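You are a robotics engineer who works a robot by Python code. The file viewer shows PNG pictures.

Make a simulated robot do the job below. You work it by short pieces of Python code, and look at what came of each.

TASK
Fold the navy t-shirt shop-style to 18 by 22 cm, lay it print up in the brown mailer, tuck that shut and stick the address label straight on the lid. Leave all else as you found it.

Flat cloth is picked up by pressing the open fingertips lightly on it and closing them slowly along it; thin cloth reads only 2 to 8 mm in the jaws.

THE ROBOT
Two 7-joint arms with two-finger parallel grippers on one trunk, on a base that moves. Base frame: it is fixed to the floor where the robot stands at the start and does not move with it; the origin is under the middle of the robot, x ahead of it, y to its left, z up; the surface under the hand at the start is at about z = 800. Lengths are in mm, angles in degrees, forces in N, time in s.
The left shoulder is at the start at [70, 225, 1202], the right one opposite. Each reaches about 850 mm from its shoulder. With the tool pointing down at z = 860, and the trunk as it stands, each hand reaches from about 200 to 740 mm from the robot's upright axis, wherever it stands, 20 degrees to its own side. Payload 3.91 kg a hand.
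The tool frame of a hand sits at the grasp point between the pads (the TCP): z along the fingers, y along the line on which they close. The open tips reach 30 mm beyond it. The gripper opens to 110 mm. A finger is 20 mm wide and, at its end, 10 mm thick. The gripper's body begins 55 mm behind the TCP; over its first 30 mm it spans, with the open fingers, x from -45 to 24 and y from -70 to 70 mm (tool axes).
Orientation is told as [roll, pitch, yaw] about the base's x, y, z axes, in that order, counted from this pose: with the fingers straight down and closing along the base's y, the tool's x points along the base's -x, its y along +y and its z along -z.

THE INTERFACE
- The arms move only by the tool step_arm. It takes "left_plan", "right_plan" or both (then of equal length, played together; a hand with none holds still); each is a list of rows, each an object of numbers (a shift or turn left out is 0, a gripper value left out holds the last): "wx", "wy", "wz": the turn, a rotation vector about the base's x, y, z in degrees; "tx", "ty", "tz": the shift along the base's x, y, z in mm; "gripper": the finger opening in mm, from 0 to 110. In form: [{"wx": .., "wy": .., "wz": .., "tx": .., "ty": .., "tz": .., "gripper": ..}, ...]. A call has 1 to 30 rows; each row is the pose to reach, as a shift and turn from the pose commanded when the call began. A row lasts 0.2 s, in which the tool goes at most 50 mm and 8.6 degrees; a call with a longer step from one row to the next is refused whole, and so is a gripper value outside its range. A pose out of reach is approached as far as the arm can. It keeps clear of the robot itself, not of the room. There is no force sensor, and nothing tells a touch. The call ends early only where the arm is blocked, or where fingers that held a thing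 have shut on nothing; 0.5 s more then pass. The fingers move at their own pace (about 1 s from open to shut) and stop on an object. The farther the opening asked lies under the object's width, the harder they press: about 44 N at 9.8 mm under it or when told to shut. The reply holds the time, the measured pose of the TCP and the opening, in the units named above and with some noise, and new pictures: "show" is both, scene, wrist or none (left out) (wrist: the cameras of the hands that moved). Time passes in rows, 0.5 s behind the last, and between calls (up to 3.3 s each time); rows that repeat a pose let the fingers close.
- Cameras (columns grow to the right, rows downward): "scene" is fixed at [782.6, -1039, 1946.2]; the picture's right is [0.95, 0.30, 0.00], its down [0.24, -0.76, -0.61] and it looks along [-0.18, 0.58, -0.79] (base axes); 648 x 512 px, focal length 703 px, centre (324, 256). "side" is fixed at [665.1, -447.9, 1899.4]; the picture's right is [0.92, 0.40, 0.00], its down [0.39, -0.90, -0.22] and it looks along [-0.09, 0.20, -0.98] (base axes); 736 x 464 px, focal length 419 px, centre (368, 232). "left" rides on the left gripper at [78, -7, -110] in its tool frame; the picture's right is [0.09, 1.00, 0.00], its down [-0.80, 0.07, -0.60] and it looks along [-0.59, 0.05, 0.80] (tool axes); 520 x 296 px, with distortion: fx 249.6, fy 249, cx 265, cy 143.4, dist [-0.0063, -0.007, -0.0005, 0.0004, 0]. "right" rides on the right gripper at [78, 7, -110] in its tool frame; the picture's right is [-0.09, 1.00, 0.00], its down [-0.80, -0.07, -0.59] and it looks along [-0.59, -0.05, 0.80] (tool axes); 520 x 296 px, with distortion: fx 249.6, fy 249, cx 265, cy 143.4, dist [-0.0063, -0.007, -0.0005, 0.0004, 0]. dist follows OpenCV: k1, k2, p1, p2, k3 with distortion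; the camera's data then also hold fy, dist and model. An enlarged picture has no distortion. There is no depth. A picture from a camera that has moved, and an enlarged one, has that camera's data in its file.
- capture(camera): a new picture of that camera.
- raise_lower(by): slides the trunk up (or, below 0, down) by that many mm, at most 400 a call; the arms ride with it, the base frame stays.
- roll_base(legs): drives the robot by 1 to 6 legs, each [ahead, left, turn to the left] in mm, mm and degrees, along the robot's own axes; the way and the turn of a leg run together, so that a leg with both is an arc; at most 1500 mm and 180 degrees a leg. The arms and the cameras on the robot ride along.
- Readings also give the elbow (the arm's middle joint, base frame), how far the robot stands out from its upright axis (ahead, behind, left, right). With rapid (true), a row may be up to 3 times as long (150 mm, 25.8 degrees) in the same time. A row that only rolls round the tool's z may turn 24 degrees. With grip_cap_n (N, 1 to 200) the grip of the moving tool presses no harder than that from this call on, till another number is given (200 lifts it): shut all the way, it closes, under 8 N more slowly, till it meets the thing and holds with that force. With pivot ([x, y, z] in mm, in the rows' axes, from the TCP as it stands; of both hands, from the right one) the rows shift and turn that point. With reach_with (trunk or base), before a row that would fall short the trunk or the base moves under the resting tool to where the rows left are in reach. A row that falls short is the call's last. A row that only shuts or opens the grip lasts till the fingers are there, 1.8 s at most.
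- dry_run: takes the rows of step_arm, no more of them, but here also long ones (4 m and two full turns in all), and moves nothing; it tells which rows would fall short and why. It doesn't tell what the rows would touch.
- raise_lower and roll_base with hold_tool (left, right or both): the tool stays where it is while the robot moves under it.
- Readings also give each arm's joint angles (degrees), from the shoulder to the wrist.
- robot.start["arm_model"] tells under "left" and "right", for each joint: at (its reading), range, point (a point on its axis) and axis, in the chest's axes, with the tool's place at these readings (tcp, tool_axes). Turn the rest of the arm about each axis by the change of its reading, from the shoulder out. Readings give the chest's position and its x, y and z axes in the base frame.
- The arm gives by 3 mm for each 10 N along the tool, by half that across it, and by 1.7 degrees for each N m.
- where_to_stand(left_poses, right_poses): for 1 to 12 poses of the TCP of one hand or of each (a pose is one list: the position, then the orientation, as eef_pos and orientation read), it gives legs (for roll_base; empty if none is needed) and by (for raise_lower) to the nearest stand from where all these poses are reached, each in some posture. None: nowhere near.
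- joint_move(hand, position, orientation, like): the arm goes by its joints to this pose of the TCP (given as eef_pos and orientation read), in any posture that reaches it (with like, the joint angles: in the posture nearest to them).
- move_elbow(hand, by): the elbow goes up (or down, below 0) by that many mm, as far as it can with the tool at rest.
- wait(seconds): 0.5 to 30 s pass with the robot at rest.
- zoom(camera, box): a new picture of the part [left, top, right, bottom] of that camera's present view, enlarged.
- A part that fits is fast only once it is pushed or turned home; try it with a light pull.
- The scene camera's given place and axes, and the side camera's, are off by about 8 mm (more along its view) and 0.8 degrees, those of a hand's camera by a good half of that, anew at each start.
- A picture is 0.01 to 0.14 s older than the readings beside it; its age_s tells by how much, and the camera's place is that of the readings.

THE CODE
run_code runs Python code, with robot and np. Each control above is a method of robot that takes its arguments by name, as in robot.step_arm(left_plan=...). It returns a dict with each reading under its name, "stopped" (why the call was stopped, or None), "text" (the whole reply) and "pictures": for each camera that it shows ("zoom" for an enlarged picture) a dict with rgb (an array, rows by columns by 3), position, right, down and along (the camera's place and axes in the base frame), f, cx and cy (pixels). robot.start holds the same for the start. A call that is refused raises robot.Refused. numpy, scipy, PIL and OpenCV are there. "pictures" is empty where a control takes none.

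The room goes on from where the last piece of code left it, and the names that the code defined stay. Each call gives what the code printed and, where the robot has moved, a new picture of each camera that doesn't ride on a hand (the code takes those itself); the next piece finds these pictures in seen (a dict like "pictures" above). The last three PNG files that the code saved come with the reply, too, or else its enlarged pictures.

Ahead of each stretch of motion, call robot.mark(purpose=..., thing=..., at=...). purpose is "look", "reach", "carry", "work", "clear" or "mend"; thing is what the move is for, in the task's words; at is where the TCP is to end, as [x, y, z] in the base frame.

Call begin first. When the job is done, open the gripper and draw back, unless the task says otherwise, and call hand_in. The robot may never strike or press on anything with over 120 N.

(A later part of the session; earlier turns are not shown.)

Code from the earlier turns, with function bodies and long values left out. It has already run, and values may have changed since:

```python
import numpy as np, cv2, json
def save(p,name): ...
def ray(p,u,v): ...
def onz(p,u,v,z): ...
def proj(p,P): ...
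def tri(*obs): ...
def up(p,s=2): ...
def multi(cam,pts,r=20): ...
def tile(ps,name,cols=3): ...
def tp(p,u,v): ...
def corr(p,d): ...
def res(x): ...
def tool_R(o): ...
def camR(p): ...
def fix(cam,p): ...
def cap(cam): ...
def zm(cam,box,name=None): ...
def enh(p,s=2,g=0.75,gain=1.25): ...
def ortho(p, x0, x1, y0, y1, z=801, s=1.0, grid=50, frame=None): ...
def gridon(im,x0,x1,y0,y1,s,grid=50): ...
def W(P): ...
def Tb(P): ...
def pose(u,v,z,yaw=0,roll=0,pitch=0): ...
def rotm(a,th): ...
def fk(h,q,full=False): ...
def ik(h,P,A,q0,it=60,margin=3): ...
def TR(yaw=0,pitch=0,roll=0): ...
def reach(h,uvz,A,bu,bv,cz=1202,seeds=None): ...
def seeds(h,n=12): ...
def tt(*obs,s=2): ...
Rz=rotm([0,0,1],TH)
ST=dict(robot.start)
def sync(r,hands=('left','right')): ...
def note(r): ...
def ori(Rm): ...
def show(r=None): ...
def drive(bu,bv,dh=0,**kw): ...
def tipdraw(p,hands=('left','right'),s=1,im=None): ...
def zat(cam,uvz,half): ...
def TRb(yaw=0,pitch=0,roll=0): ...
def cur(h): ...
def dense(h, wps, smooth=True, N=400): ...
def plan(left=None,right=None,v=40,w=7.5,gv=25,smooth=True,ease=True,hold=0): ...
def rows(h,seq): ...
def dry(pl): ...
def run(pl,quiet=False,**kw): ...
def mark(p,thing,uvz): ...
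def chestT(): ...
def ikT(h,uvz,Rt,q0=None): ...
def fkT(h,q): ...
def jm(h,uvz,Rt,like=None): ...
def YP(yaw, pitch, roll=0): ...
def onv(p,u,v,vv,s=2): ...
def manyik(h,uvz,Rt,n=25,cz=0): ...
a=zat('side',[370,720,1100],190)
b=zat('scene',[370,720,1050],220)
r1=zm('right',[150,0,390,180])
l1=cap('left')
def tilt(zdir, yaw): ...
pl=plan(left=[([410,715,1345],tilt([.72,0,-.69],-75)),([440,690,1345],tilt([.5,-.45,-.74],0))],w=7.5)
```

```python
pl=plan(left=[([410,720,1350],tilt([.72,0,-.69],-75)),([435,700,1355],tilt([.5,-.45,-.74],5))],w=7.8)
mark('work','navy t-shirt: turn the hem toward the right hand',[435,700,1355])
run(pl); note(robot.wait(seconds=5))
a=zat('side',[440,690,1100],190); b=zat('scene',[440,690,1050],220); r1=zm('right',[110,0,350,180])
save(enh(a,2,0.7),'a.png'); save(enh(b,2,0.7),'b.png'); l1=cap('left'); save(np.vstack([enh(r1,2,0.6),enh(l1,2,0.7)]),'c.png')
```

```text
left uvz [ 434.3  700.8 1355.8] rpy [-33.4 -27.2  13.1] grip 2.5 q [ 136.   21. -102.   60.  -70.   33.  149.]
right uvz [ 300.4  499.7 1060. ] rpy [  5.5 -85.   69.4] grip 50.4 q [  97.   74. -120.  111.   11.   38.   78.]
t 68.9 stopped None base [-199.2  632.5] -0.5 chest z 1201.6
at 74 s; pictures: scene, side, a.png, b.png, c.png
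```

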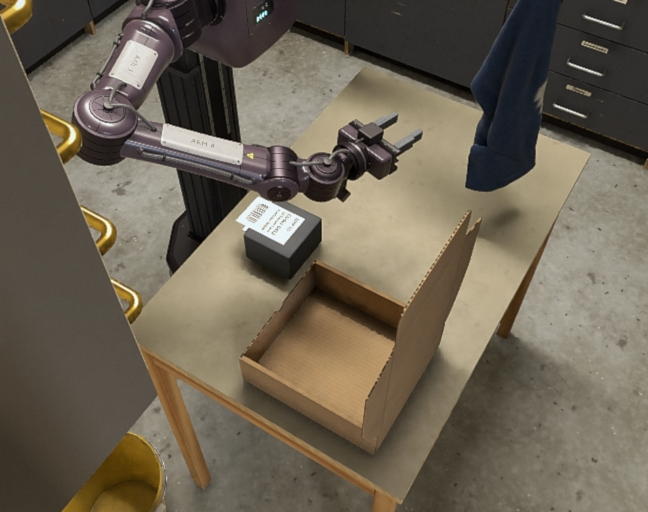

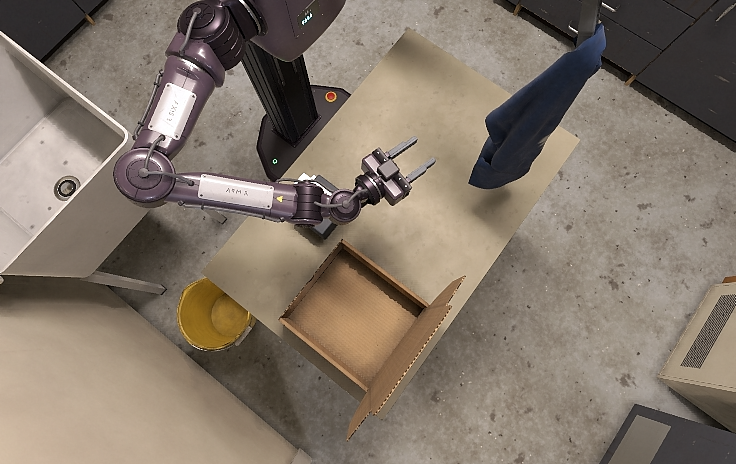

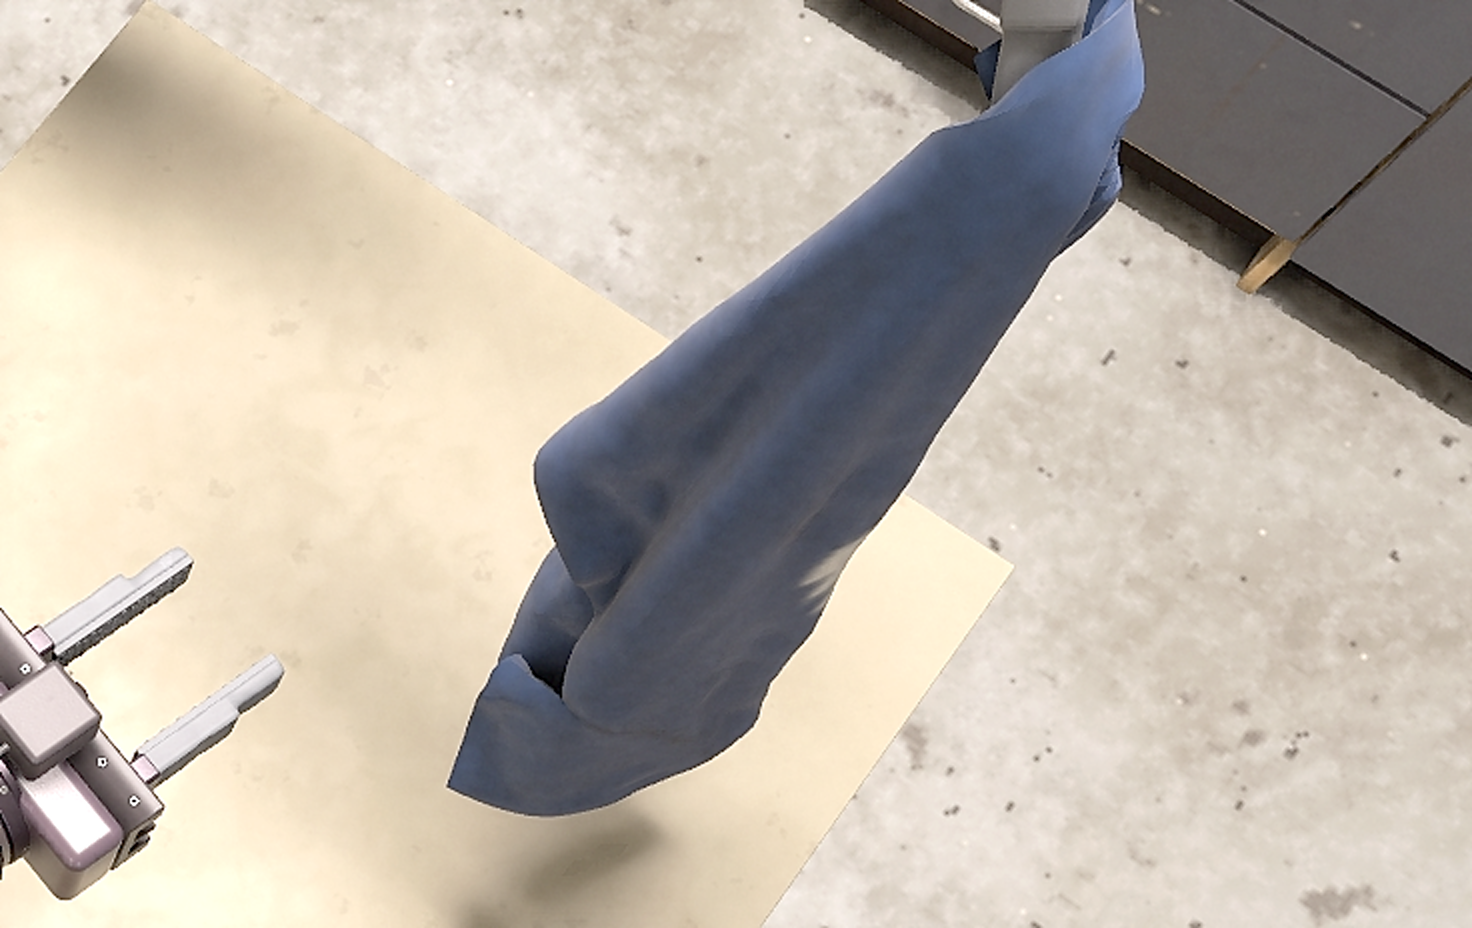

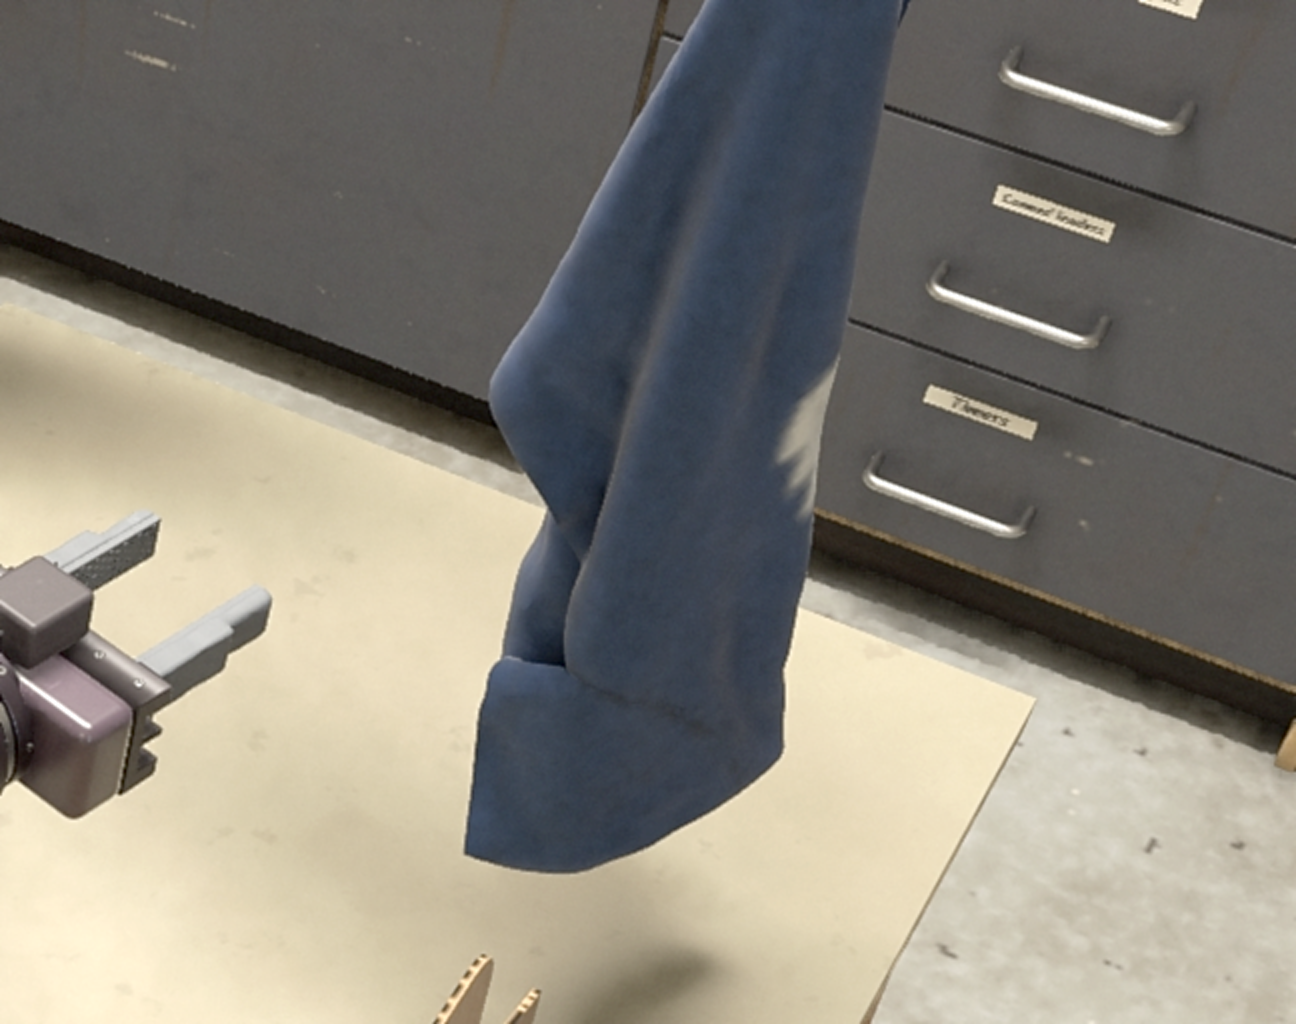

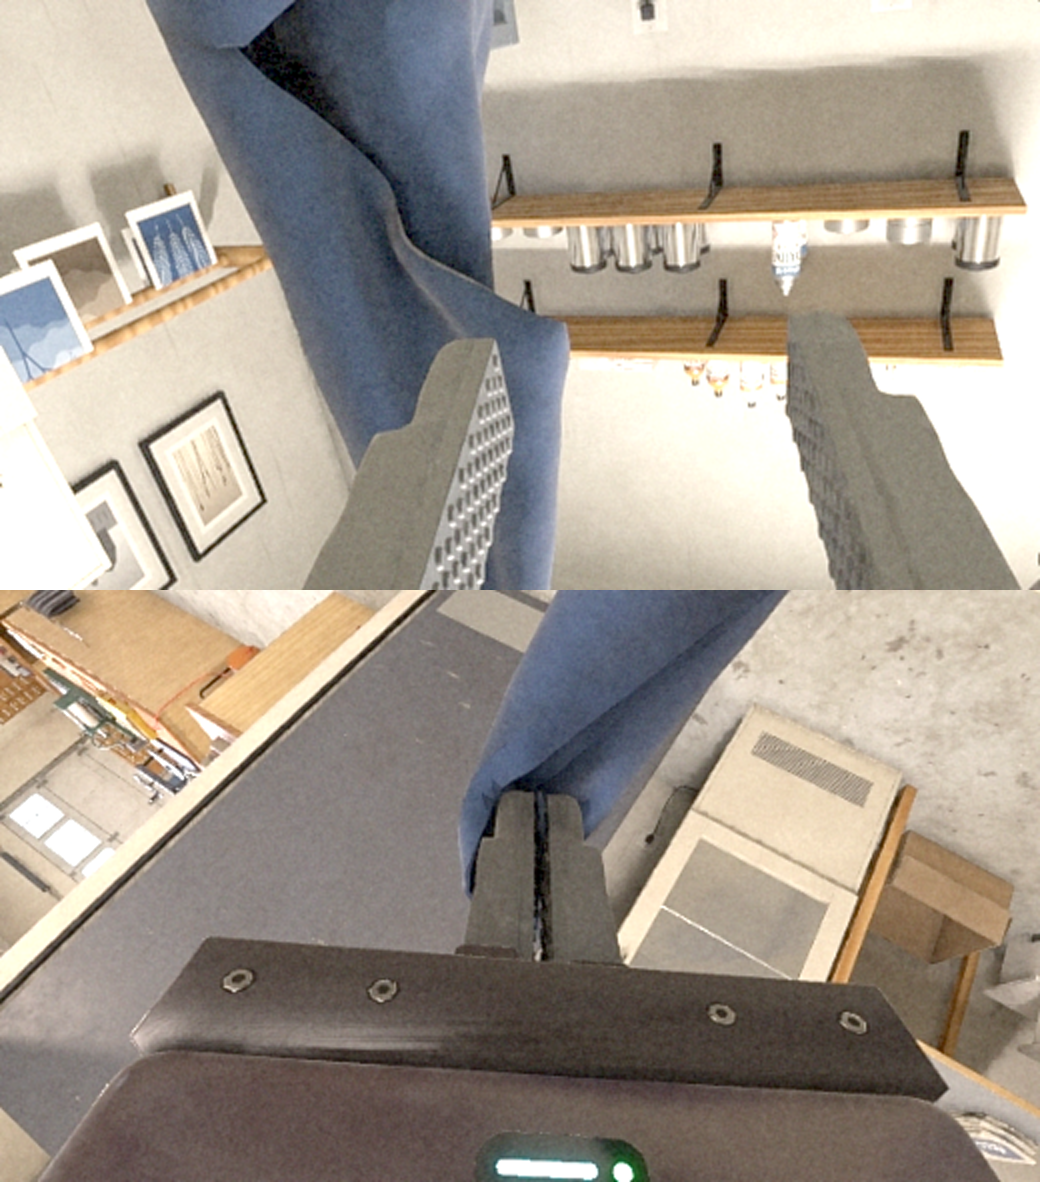

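```python
pa=tt((a,563,700),(b,567,665),(r1,243,47)); print('armpit A',pa)
print('mid',tt((a,594,612),(b,585,562),(r1,390,190)))
print('mid2',tt((a,582,585),(b,560,530),(r1,410,245)))
print('bulge',tt((a,533,468),(b,490,400),(r1,567,323)))
print('cuff low',tt((a,515,655),(b,500,658)),'cuff top',tt((a,447,787),(b,464,854)),'shoulder',tt((a,756,722),(b,783,750)))
r3=zm('right',[130,0,290,130]); save(enh(r3,2,0.55),'a.png')
```

```text
armpit A (array([ 440. ,  611.3, 1002.2]), [1.6, 1.2, 0.7])
mid (array([ 427. ,  633.8, 1043. ]), [2.8, 5.0, 7.7])
mid2 (array([ 417.2,  628.5, 1059.8]), [1.6, 4.3, 4.3])
bulge (array([ 372.6,  643.2, 1093.2]), [1.7, 1.4, 3.1])
cuff low (array([409.7, 623.5, 982.7]), [2.1, 2.1]) cuff top (array([421.5, 588.1, 898.6]), [0.1, 0.1]) shoulder (array([522.3, 694.9, 925.1]), [0.1, 0.1])
at 74 s; pictures: a.png
```

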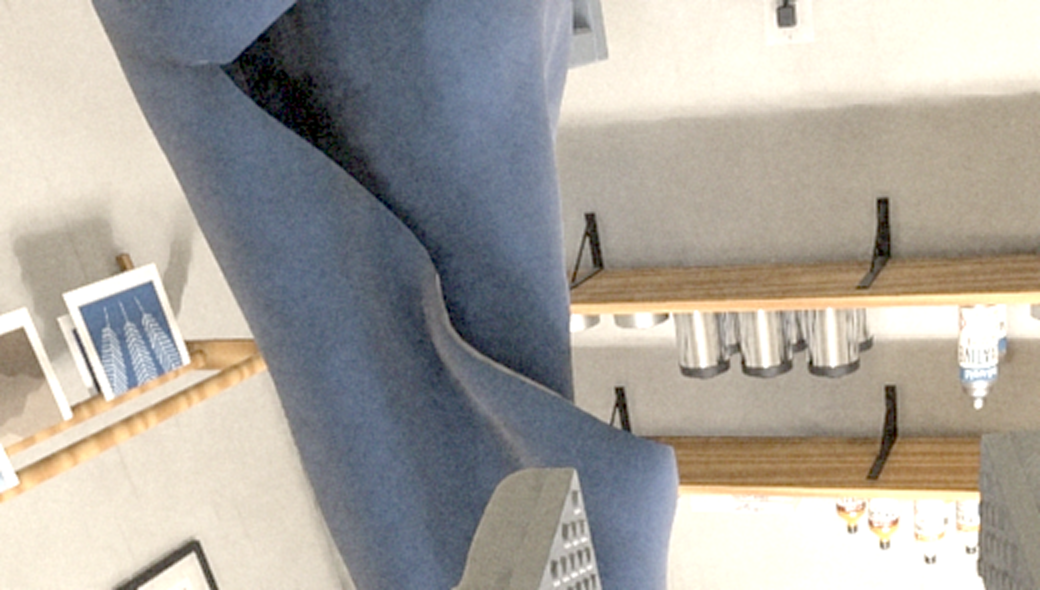

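```python
def camrel(h):
    p=cap(h); P=np.array(ST[h+'_eef_pos']); Rm=tool_R(ST[h+'_orientation'])
    return dict(pos=Rm.T@(p['position']-P),R=Rm.T@camR(p))
CREL={h:camrel(h) for h in('left','right')}
def vcam(h,uvz,Rt):
    M=Rz@Rt; c=CREL[h]; A=M@c['R']
    return dict(position=W(uvz)+M@c['pos'],right=A[:,0],down=A[:,1],along=A[:,2],f=249.6,cx=265,cy=143.4)
Aest=[395,740,1105]
W1=([250,610,1120],tilt([.7,.35,-.6],80)); W2=([305,715,1165],tilt([.62,-.05,-.78],85))
for w in (W1,W2):
    c=vcam('right',*w); print(Tb(c['position']).round(0),proj(c,W(Aest)),proj(c,W([373,643,1093])),ikT('right',*w))
print(ikT('right',[385,735,1125],tilt([.55,-.15,-.82],85)))
pl=plan(right=[W1,W2,([385,735,1125],tilt([.55,-.15,-.82],85))]); dry(pl)
```

```text
[ 178.  512. 1143.] [232.15 136.74] [202.78  83.11] (array([ 131.24,   38.31, -106.91,  135.91,  -56.46,  -21.1 ,  107.99]), np.float64(0.1606404732953446))
[ 233.  647. 1239.] [235.37 107.86] [238.63 -24.6 ] (array([ 139.62,   -4.98, -107.69,   90.79,  -73.83,   11.06,   99.05]), np.float64(0.03503821946043235))
(array([ 129.85,  -20.  , -119.57,   61.55,  -72.85,   18.49,   83.8 ]), np.float64(0.11901406528012437))
17 rows; right hand would fall short: row 17 (row 17: the arm would meet the robot's body; short by 7.0 mm and 0.0 degrees; another posture of the arm reaches the last pose; with reach_with the robot looks for a place from which the rows are in reach)
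at 74 s; pictures: scene, side
```

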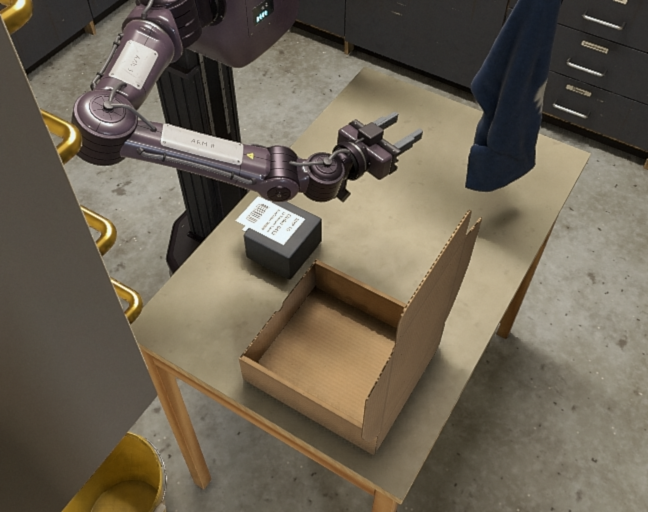

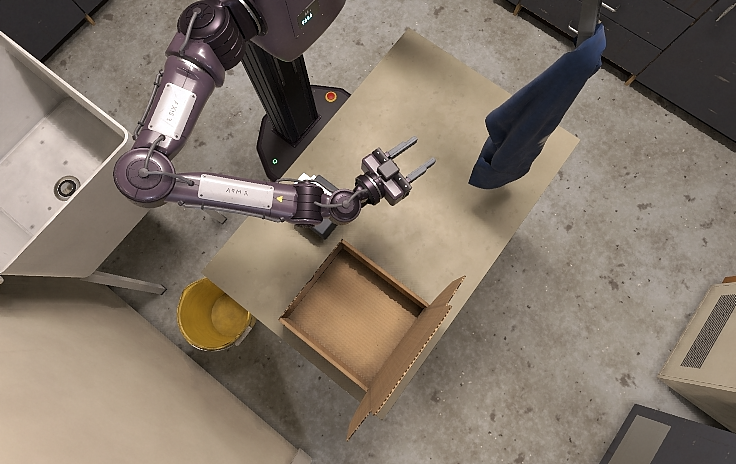

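```python
W1=([255,590,1130],tilt([.7,.25,-.66],80),55)
pl=plan(left=[([435,620,1355],)],right=[([260,500,1090],),W1][1:],v=30); dry(pl)
mark('reach','navy t-shirt second hem corner',[385,660,1125])
run(pl); note(robot.wait(seconds=4))
v1=zm('right',[100,0,400,200]); save(enh(v1,2,0.6),'a.png')
a=zat('side',[420,620,1120],130); b=zat('scene',[420,620,1100],130)
save(np.vstack([enh(a,1,0.65)[:,44:692],enh(b,1,0.65)]),'b.png')
```

```text
11 rows; every row is in reach
left uvz [ 433.1  621.4 1356.6] rpy [-33.4 -27.3  13. ] grip 2.5 q [ 135.   10. -101.   54.  -68.   33.  154.]
right uvz [ 255.6  589.7 1129.9] rpy [-44.5 -21.7  88.8] grip 53.4 q [ 137.   36. -107.  134.  -62.  -14.  110.]
t 77.3 stopped None base [-199.2  632.5] -0.5 chest z 1201.9
at 81 s; pictures: scene, side, a.png, b.png
```

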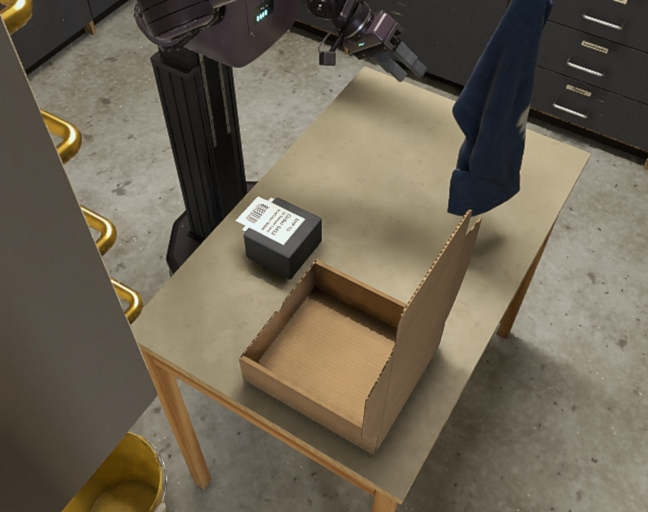

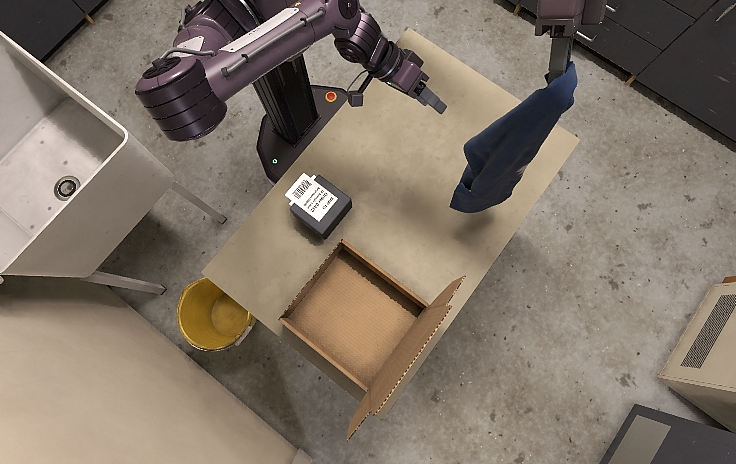

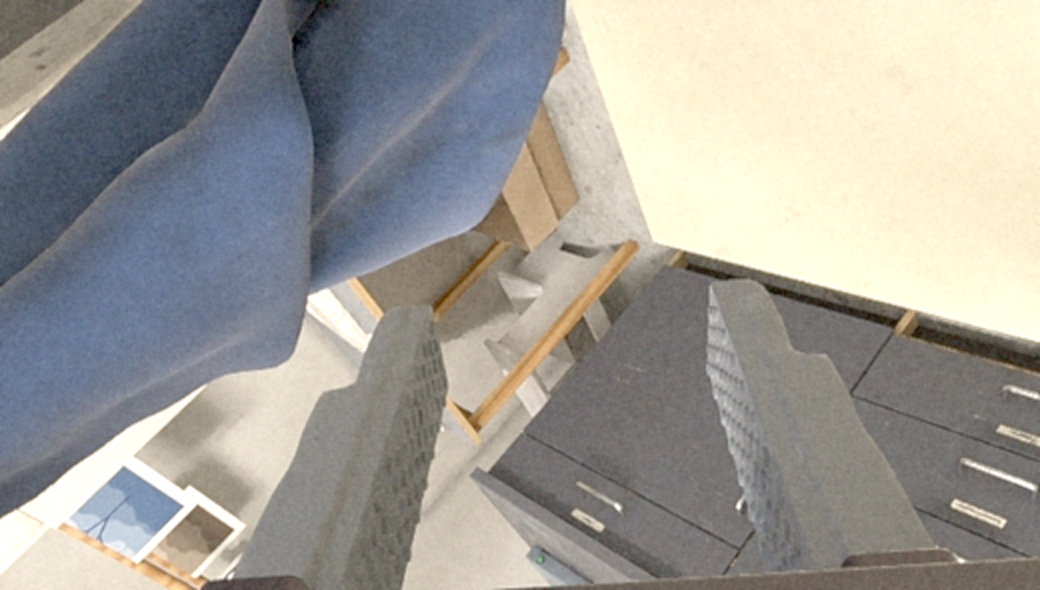

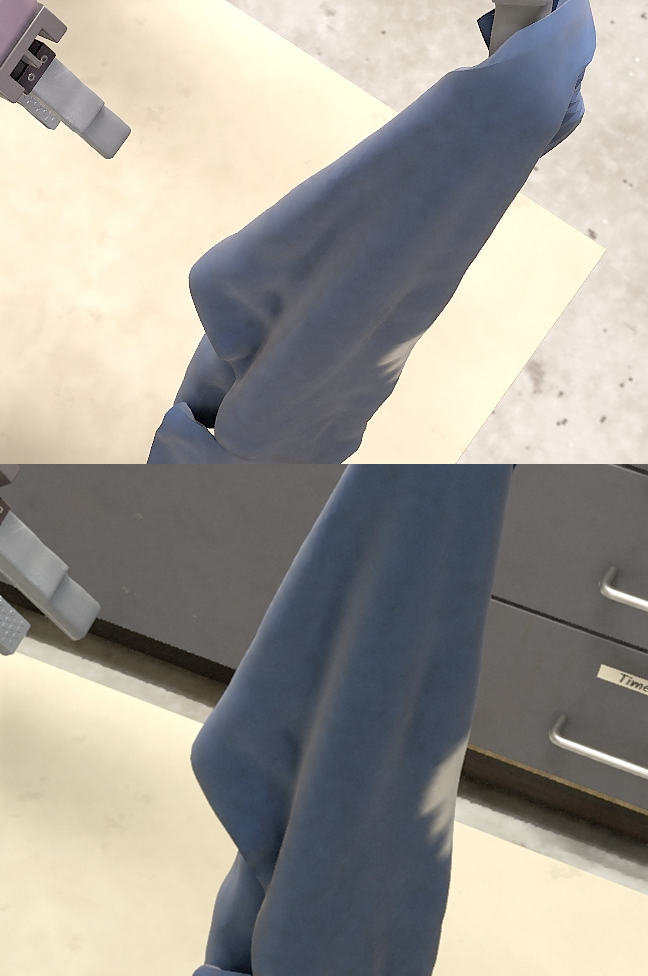

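```python
v2=zm('right',[90,70,220,165]); save(enh(v2,2,0.55),'a.png')
v3=zm('right',[0,0,280,230]); save(np.rot90(enh(v3,2,0.6),-1).copy(),'b.png')
def onu(p,u,v,uu,s=2):
    o,d=ray(p,u/s,v/s); o=Tb(o); d=Rz.T@d; return o+d*(uu-o[0])/d[0]
for uu in (380,400,420,440): print(onu(v1,293,355,uu),onu(v1,313,160,uu),onu(v1,210,380,uu))
```

```text
[ 380.    618.93 1139.9 ] [ 380.    580.36 1098.64] [ 380.    606.39 1161.21]
[ 400.    631.03 1137.29] [ 400.    588.59 1091.9 ] [ 400.    617.22 1160.73]
[ 420.    643.12 1134.67] [ 420.    596.83 1085.15] [ 420.    628.06 1160.24]
[ 440.    655.21 1132.06] [ 440.    605.06 1078.41] [ 440.    638.9  1159.76]
at 81 s; pictures: a.png, b.png
```

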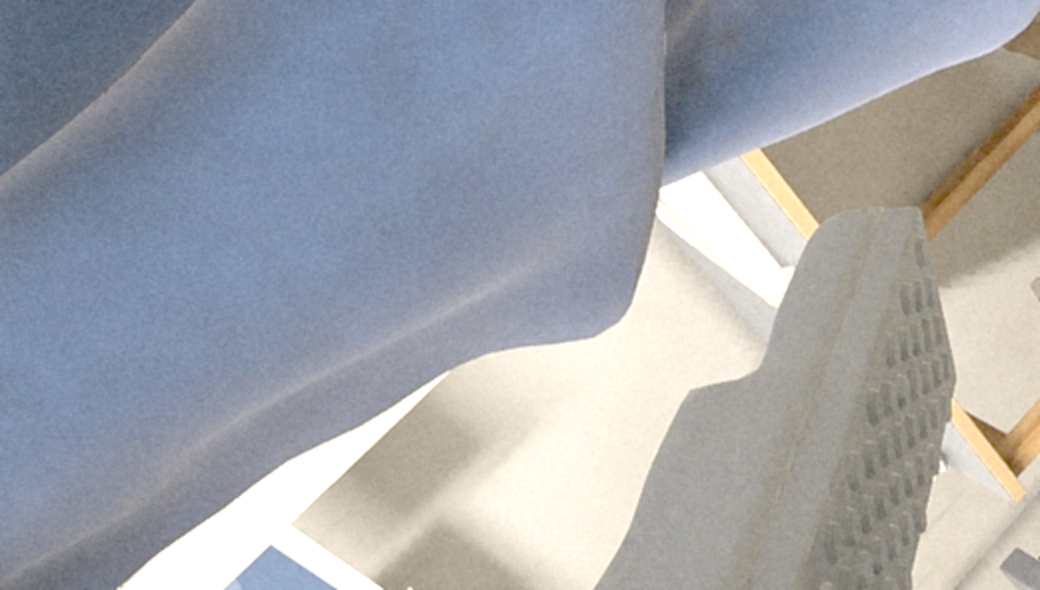

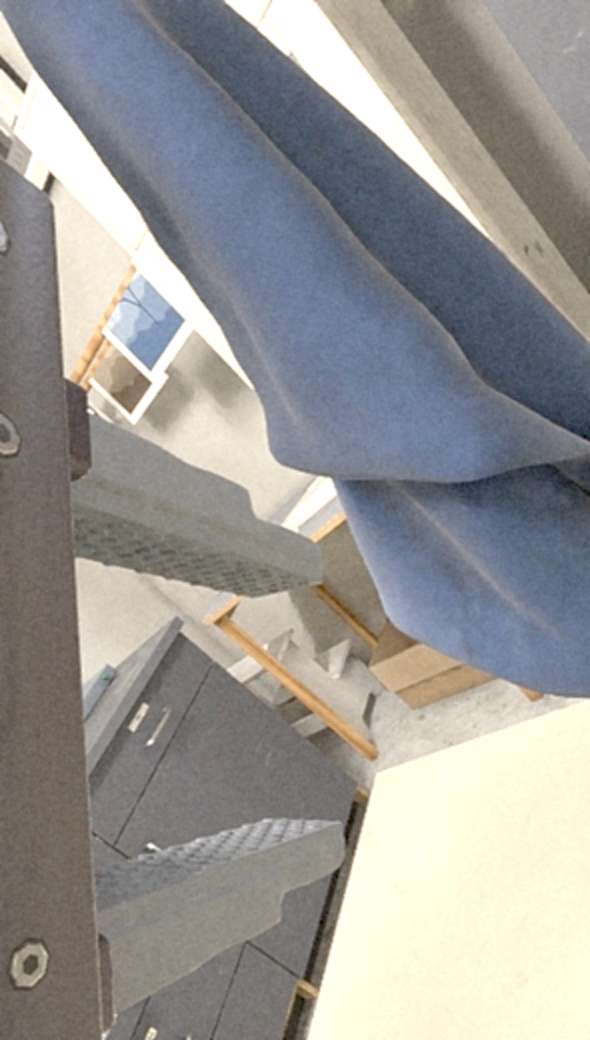

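```python
for zd in([.5,-.45,-.74],[.7,-.3,-.65],[.8,-.3,-.5],[.7,-.5,-.5]):
  for yaw in (50,90):
    pl=plan(left=[([400,680,1355],tilt(zd,yaw))],w=6); print(zd,yaw,end=' '); dry(pl)
    S=manyik('left',[400,680,1355],tilt(zd,yaw),12); print([q.round(0).tolist() for q in S if q[6]>0][:3])
```

```text
[0.5, -0.45, -0.74] 50 9 rows; left hand would fall short: row 6, 7, 8, 9 (row 6: joint 5, 7 at its end (1 is at the shoulder); short by 8.0 mm and 5.0 degrees; another posture of the arm reaches the last pose; with reach_with the robot looks for a place from which the rows are in reach)
[]
[0.5, -0.45, -0.74] 90 16 rows; left hand would fall short: row 6, 7, 8, 9, 10, 11, 12, 13, 14, 15, 16 (row 6: joint 5, 7 at its end (1 is at the shoulder); short by 3.0 mm and 3.0 degrees; another posture of the arm reaches the last pose; with reach_with the robot looks for a place from which the rows are in reach)
[]
[0.7, -0.3, -0.65] 50 9 rows; left hand would fall short: row 6, 7, 8, 9 (row 6: joint 5, 7 at its end (1 is at the shoulder); short by 12.0 mm and 7.0 degrees; another posture of the arm reaches the last pose; with reach_with the robot looks for a place from which the rows are in reach)
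[]
[0.7, -0.3, -0.65] 90 15 rows; left hand would fall short: row 6, 7, 8, 9, 10, 11, 12, 13, 14, 15 (row 6: joint 5, 7 at its end (1 is at the shoulder); short by 6.0 mm and 6.0 degrees; another posture of the arm reaches the last pose; with reach_with the robot looks for a place from which the rows are in reach)
[]
[0.8, -0.3, -0.5] 50 9 rows; left hand would fall short: row 6, 7, 8, 9 (row 6: joint 5, 7 at its end (1 is at the shoulder); short by 12.0 mm and 7.0 degrees; another posture of the arm reaches the last pose; with reach_with the robot looks for a place from which the rows are in reach)
[[67.0, -17.0, -9.0, 98.0, 8.0, -106.0, 63.0], [73.0, -8.0, -22.0, 94.0, 48.0, -110.0, 38.0]]
[0.8, -0.3, -0.5] 90 15 rows; left hand would fall short: row 6, 7, 8, 9, 10, 11, 12, 13, 14, 15 (row 6: joint 5, 7 at its end (1 is at the shoulder); short by 6.0 mm and 6.0 degrees; another posture of the arm reaches the last pose; with reach_with the robot looks for a place from which the rows are in reach)
[[67.0, -20.0, -3.0, 98.0, -8.0, -106.0, 114.0], [67.0, -17.0, -8.0, 98.0, 6.0, -106.0, 105.0], [67.0, -20.0, -3.0, 98.0, -8.0, -106.0, 114.0]]
[0.7, -0.5, -0.5] 50 10 rows; left hand would fall short: row 6, 7, 8, 9, 10 (row 6: joint 5, 7 at its end (1 is at the shoulder); short by 4.0 mm and 2.0 degrees; another posture of the arm reaches the last pose; with reach_with the robot looks for a place from which the rows are in reach)
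[[70.0, -20.0, -4.0, 94.0, 35.0, -110.0, 42.0], [70.0, -20.0, -4.0, 94.0, 35.0, -110.0, 42.0], [71.0, -17.0, -8.0, 92.0, 46.0, -112.0, 35.0]]
[0.7, -0.5, -0.5] 90 16 rows; left hand would fall short: row 6, 7, 8, 9, 10, 11, 12, 13, 14, 15, 16 (row 6: joint 5, 7 at its end (1 is at the shoulder); short by 3.0 mm and 3.0 degrees; another posture of the arm reaches the last pose; with reach_with the robot looks for a place from which the rows are in reach)
[[70.0, -20.0, -4.0, 94.0, 35.0, -110.0, 82.0], [70.0, -20.0, -4.0, 94.0, 35.0, -110.0, 82.0], [70.0, -20.0, -4.0, 94.0, 35.0, -110.0, 82.0]]
at 81 s; pictures: scene, side
```

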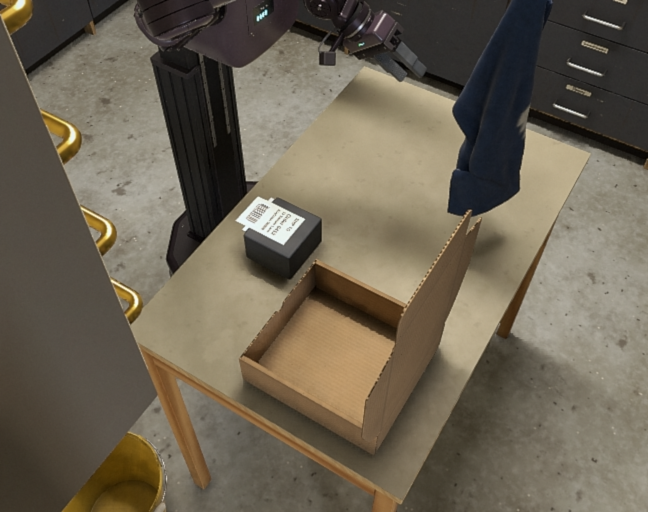

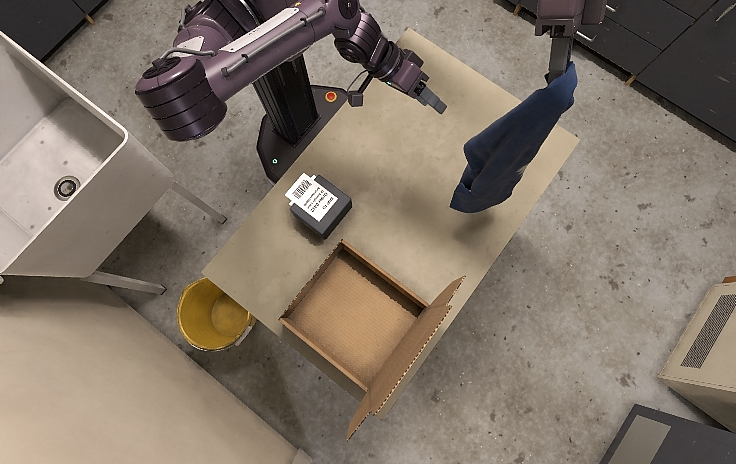

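```python
P0,Rc=cur('left'); print(Rc.round(2))
for hd,pt in((-50,75),(-60,85),(-40,85)):
  for rl in (-1,1):
    print(hd,pt,rl,(-YP(hd,pt,90*rl)[:,0]).round(2))
for hd,pt in((-50,75),(-60,85),(-40,85)):
    Ra=YP(hd,pt,-80) if (-YP(hd,pt,-80)[:,0])[0]>0 else YP(hd,pt,80)
    sg=-1 if (-YP(hd,pt,-80)[:,0])[0]>0 else 1
    pl=plan(left=[([400,660,1345],YP(hd,pt,sg*75)),([370,690,1345],YP(hd-10,pt,sg*170))],w=6); print(hd,pt,sg,end=' '); dry(pl)
    print([q.round(0).tolist() for q in manyik('left',[370,690,1345],YP(hd-10,pt,sg*170),15) if q[6]>0][:4])
```

```text
[[-0.86  0.05  0.5 ]
 [-0.21  0.87 -0.45]
 [-0.46 -0.49 -0.74]]
-50 75 -1 [0.77 0.64 0.  ]
-50 75 1 [-0.77 -0.64  0.  ]
-60 85 -1 [0.87 0.5  0.  ]
-60 85 1 [-0.87 -0.5   0.  ]
-40 85 -1 [0.64 0.77 0.  ]
-40 85 1 [-0.64 -0.77  0.  ]
-50 75 -1 24 rows; left hand would fall short: row 11, 12, 13, 14, 15, 16, 17, 18, 19, 20, 21, 22, 23, 24 (row 11: joint 5, 7 at its end (1 is at the shoulder); short by 5.0 mm and 6.0 degrees; another posture of the arm reaches the last pose; with reach_with the robot looks for a place from which the rows are in reach)
[]
-60 85 -1 26 rows; left hand would fall short: row 15, 16, 17, 18, 19, 20, 21, 22, 23, 24, 25, 26 (row 15: joint 5, 7 at its end (1 is at the shoulder); short by 4.0 mm and 6.0 degrees; another posture of the arm reaches the last pose; with reach_with the robot looks for a place from which the rows are in reach)
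[]
-40 85 -1 26 rows; left hand would fall short: row 14, 15, 16, 17, 18, 19, 20, 21, 22, 23, 24, 25, 26 (row 14: joint 5, 7 at its end (1 is at the shoulder); short by 4.0 mm and 5.0 degrees; another posture of the arm reaches the last pose; with reach_with the robot looks for a place from which the rows are in reach)
[]
at 81 s; pictures: scene, side
```

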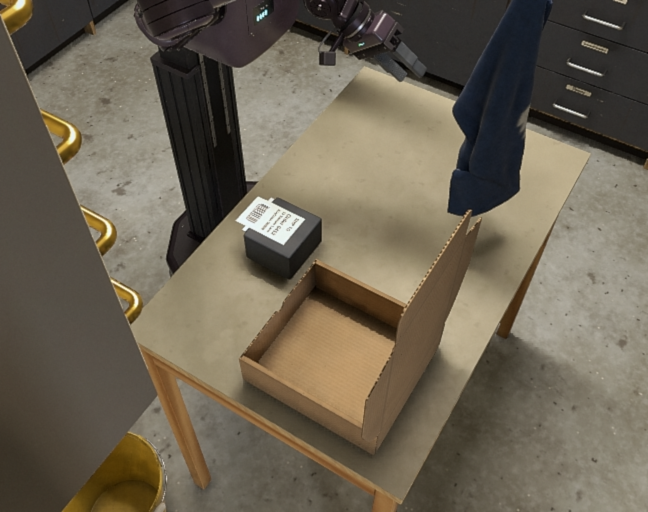

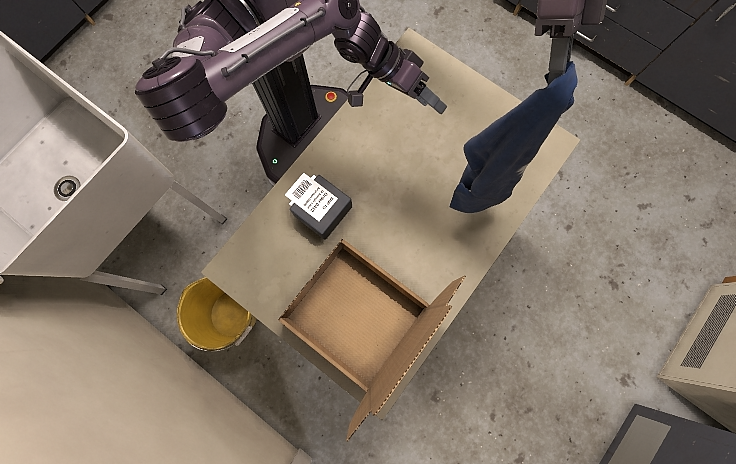

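```python
def frameZY(z,y):
    z=np.array(z,float);z/=np.linalg.norm(z);y=np.array(y,float);y-=z*(y@z);y/=np.linalg.norm(y);return np.stack([np.cross(y,z),y,z],1)
def track(h,pl,q=None,verbose=True):
    q=np.array(ST[h+'_joint angles']) if q is None else q; out=[]
    for P,Rm,g in pl[h]:
        q,e=ikT(h,Tb(P),Rz.T@Rm,q); out.append((q.copy(),e))
    if verbose:
        for i in np.unique(np.round(np.linspace(0,len(out)-1,8)).astype(int)): print(i,out[i][0].round(0),round(out[i][1]),fkT(h,out[i][0])[2][3].round(0))
    return out
E=np.array([412,638,1140.])
for z in ([.5,.1,.86],[.55,.25,.8],[.6,0,.8]):
  for sg in(1,-1):
    Rg=frameZY(z,sg*np.array([.87,-.5,0]))
    S=manyik('right',E-22*Rg[:,2],Rg,20); print(z,sg,'x',Rg[:,0].round(2))
    for q in sorted(S,key=lambda q:q[1])[::max(1,len(S)//4)]: print('   ',q.round(0),fkT('right',q)[2][3].round(0))
```

```text
[0.5, 0.1, 0.86] 1 x [-0.46 -0.81  0.36]
    [  16.  -20.   -7.   76.  -22.   51. -163.] [-35. 516. 937.]
    [  16.  -20.   -7.   76.  -23.   51. -163.] [-35. 516. 937.]
    [  25.   -3.  -41.   74.   40.   48. -120.] [  9. 439. 938.]
    [ 39.   3. -65.  65.  72.  32. -98.] [ 63. 412. 973.]
    [ 45.   4. -76.  61.  81.  23. -92.] [ 84. 408. 992.]
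[0.5, 0.1, 0.86] -1 x [ 0.46  0.81 -0.36]
    [ 16. -20.  -7.  77. -22.  51.  17.] [-35. 516. 937.]
    [ 16. -15. -16.  78.  -6.  52.  28.] [-31. 493. 930.]
    [ 30.   0. -50.  70.  55.  43.  70.] [ 32. 425. 949.]
    [ 42.   4. -71.  62.  77.  27.  85.] [ 76. 409. 984.]
    [ 45.   4. -76.  61.  81.  23.  88.] [ 84. 408. 992.]
[0.55, 0.25, 0.8] 1 x [-0.42 -0.74  0.52]
    [  13.  -19.   -3.   83.  -32.   38. -169.] [-46. 512. 932.]
    [  18.   -1.  -29.   85.   10.   41. -141.] [-23. 427. 922.]
    [  20.    3.  -35.   84.   21.   40. -134.] [-11. 409. 926.]
    [  24.    6.  -43.   83.   32.   38. -127.] [  5. 391. 935.]
    [ 54.  15. -93.  71.  81.   8. -96.] [ 108.  350. 1030.]
[0.55, 0.25, 0.8] -1 x [ 0.42  0.74 -0.52]
    [ 31.  11. -55.  80.  48.  33.  63.] [ 32. 370. 953.]
    [ 42.  15. -72.  76.  65.  23.  75.] [ 70. 353. 986.]
    [ 44.  15. -75.  75.  68.  21.  76.] [ 76. 351. 993.]
    [ 44.  15. -76.  75.  69.  20.  77.] [ 78. 351. 994.]
    [ 54.  15. -93.  71.  81.   8.  84.] [ 108.  350. 1029.]
    [ 54.  15. -93.  71.  81.   8.  84.] [ 108.  350. 1029.]
    [ 54.  15. -91.  71.  80.   9.  83.] [ 106.  350. 1027.]
[0.6, 0, 0.8] 1 x [-0.47 -0.81  0.35]
    [  12.  -20.  -17.   82.   -0.   46. -151.] [-54. 519. 932.]
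    [  23.   -5.  -43.   77.   45.   39. -121.] [ -0. 451. 934.]
    [  27.   -3.  -49.   75.   54.   36. -115.] [ 16. 440. 941.]
    [  30.   -1.  -55.   73.   62.   32. -110.] [ 31. 431. 950.]
    [  36.    2.  -64.   70.   72.   24. -104.] [ 55. 419. 966.]
    [ 43.   4. -75.  66.  81.  15. -98.] [ 79. 411. 987.]
    [ 43.   4. -75.  66.  81.  15. -98.] [ 79. 411. 987.]
[0.6, 0, 0.8] -1 x [ 0.47  0.81 -0.35]
    [ 12. -20. -17.  82.  -0.  46.  29.] [-53. 519. 932.]
    [ 12. -19. -19.  82.   3.  46.  31.] [-51. 514. 931.]
    [ 16. -12. -29.  81.  22.  45.  44.] [-34. 484. 927.]
    [ 23.  -5. -43.  77.  45.  39.  59.] [ -0. 451. 934.]
    [ 30.  -1. -53.  74.  60.  33.  69.] [ 28. 432. 948.]
    [ 43.   4. -75.  66.  81.  15.  82.] [ 79. 411. 987.]
at 81 s; pictures: none, as the robot has not moved
```

```python
def dq(pl):
    n=len(next(iter(pl.values()))); ii=np.unique(np.round(np.linspace(0,n-1,min(n,30))).astype(int))
    t=robot.dry_run(**{h+'_plan':rows(h,[s[i] for i in ii]) for h,s in pl.items()})['text']
    return f"{n}: "+(t if len(t)<40 else t[:5]+t[t.find('(row'):t.find('(row')+70])
for hd in(-15,-30,-45):
  for pt in(90,105,120):
    pl=plan(left=[([410,660,1345],YP(hd,pt-10,-45)),([400,680,1345],YP(hd,pt,-140))],w=6); print(hd,pt,dq(pl))
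pl=plan(left=[([410,660,1345],YP(-25,95,-45)),([400,680,1345],YP(-25,105,-140))],w=6); _=track('left',pl)
```

```text
-15 90 25: every row is in reach
-15 105 27: every row is in reach
-15 120 30: every row is in reach
-30 90 24: left (row 22: the arm would meet the robot's body; short by 1.0 mm and 5.0 
-30 105 27: every row is in reach
-30 120 29: every row is in reach
-45 90 24: left (row 19: joint 5, 7 at its end (1 is at the shoulder); short by 3.0 mm
-45 105 27: left (row 26: the arm would meet the robot's body; short by 1.0 mm and 3.0 
-45 120 29: every row is in reach
0 [134.  13. -99.  58. -65.  27. 157.] 0 [  89.  909. 1405.]
4 [126.  34. -91.  92. -50.  -5. 169.] 0 [  84. 1011. 1356.]
7 [119.  42. -90. 106. -36. -27. 167.] 0 [  80. 1046. 1317.]
11 [113.  46. -91. 112. -17. -38. 168.] 0 [  78. 1064. 1286.]
15 [ 82.  44. -59. 113. -18. -40. 169.] 0 [ 101. 1056. 1181.]
19 [ 60.  31. -35. 114. -19. -43. 169.] 0 [ 108. 1006. 1083.]
22 [ 49.  18. -23. 115. -18. -45. 169.] 0 [ 102.  948. 1028.]
26 [ 42.   4. -16. 116. -16. -46. 169.] 0 [ 87. 877. 992.]
at 81 s; pictures: scene, side
```

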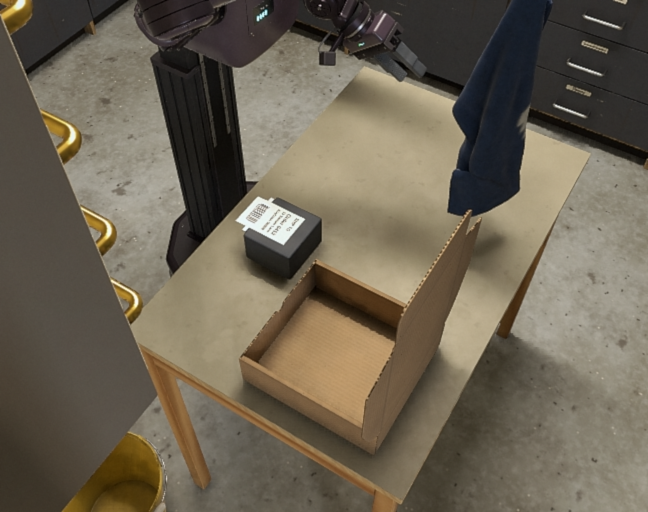

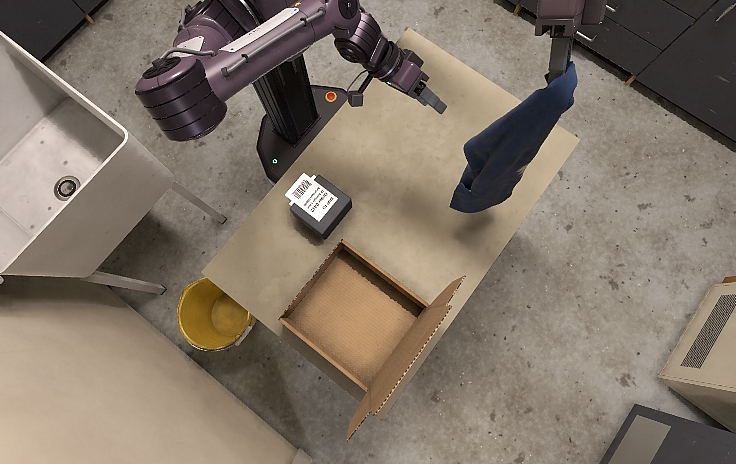

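```python
pl=plan(left=[([425,670,1340],YP(-30,90,-45)),([415,700,1335],YP(-30,98,-120))],w=7); print(dq(pl))
mark('work','navy t-shirt: turn the hem toward the right hand',[415,700,1335])
run(pl); note(robot.wait(seconds=5))
a=zat('side',[420,680,1100],190); b=zat('scene',[420,680,1050],220); v1=zm('right',[50,0,400,220])
save(enh(a,2,0.7),'a.png'); save(enh(b,2,0.7),'b.png'); save(enh(v1,2,0.6),'c.png')
```

```text
20: every row is in reach
left uvz [ 413.3  701.  1335.3] rpy [-99.2  29.5  55.2] grip 2.5 q [ 48.  12.  -9. 112. -41. -44. 173.]
right uvz [ 255.4  590.2 1130.3] rpy [-44.5 -21.7  88.8] grip 53.4 q [ 137.   36. -107.  134.  -62.  -14.  110.]
t 86.4 stopped None base [-199.2  632.5] -0.5 chest z 1201.9
at 91 s; pictures: scene, side, a.png, b.png, c.png
```

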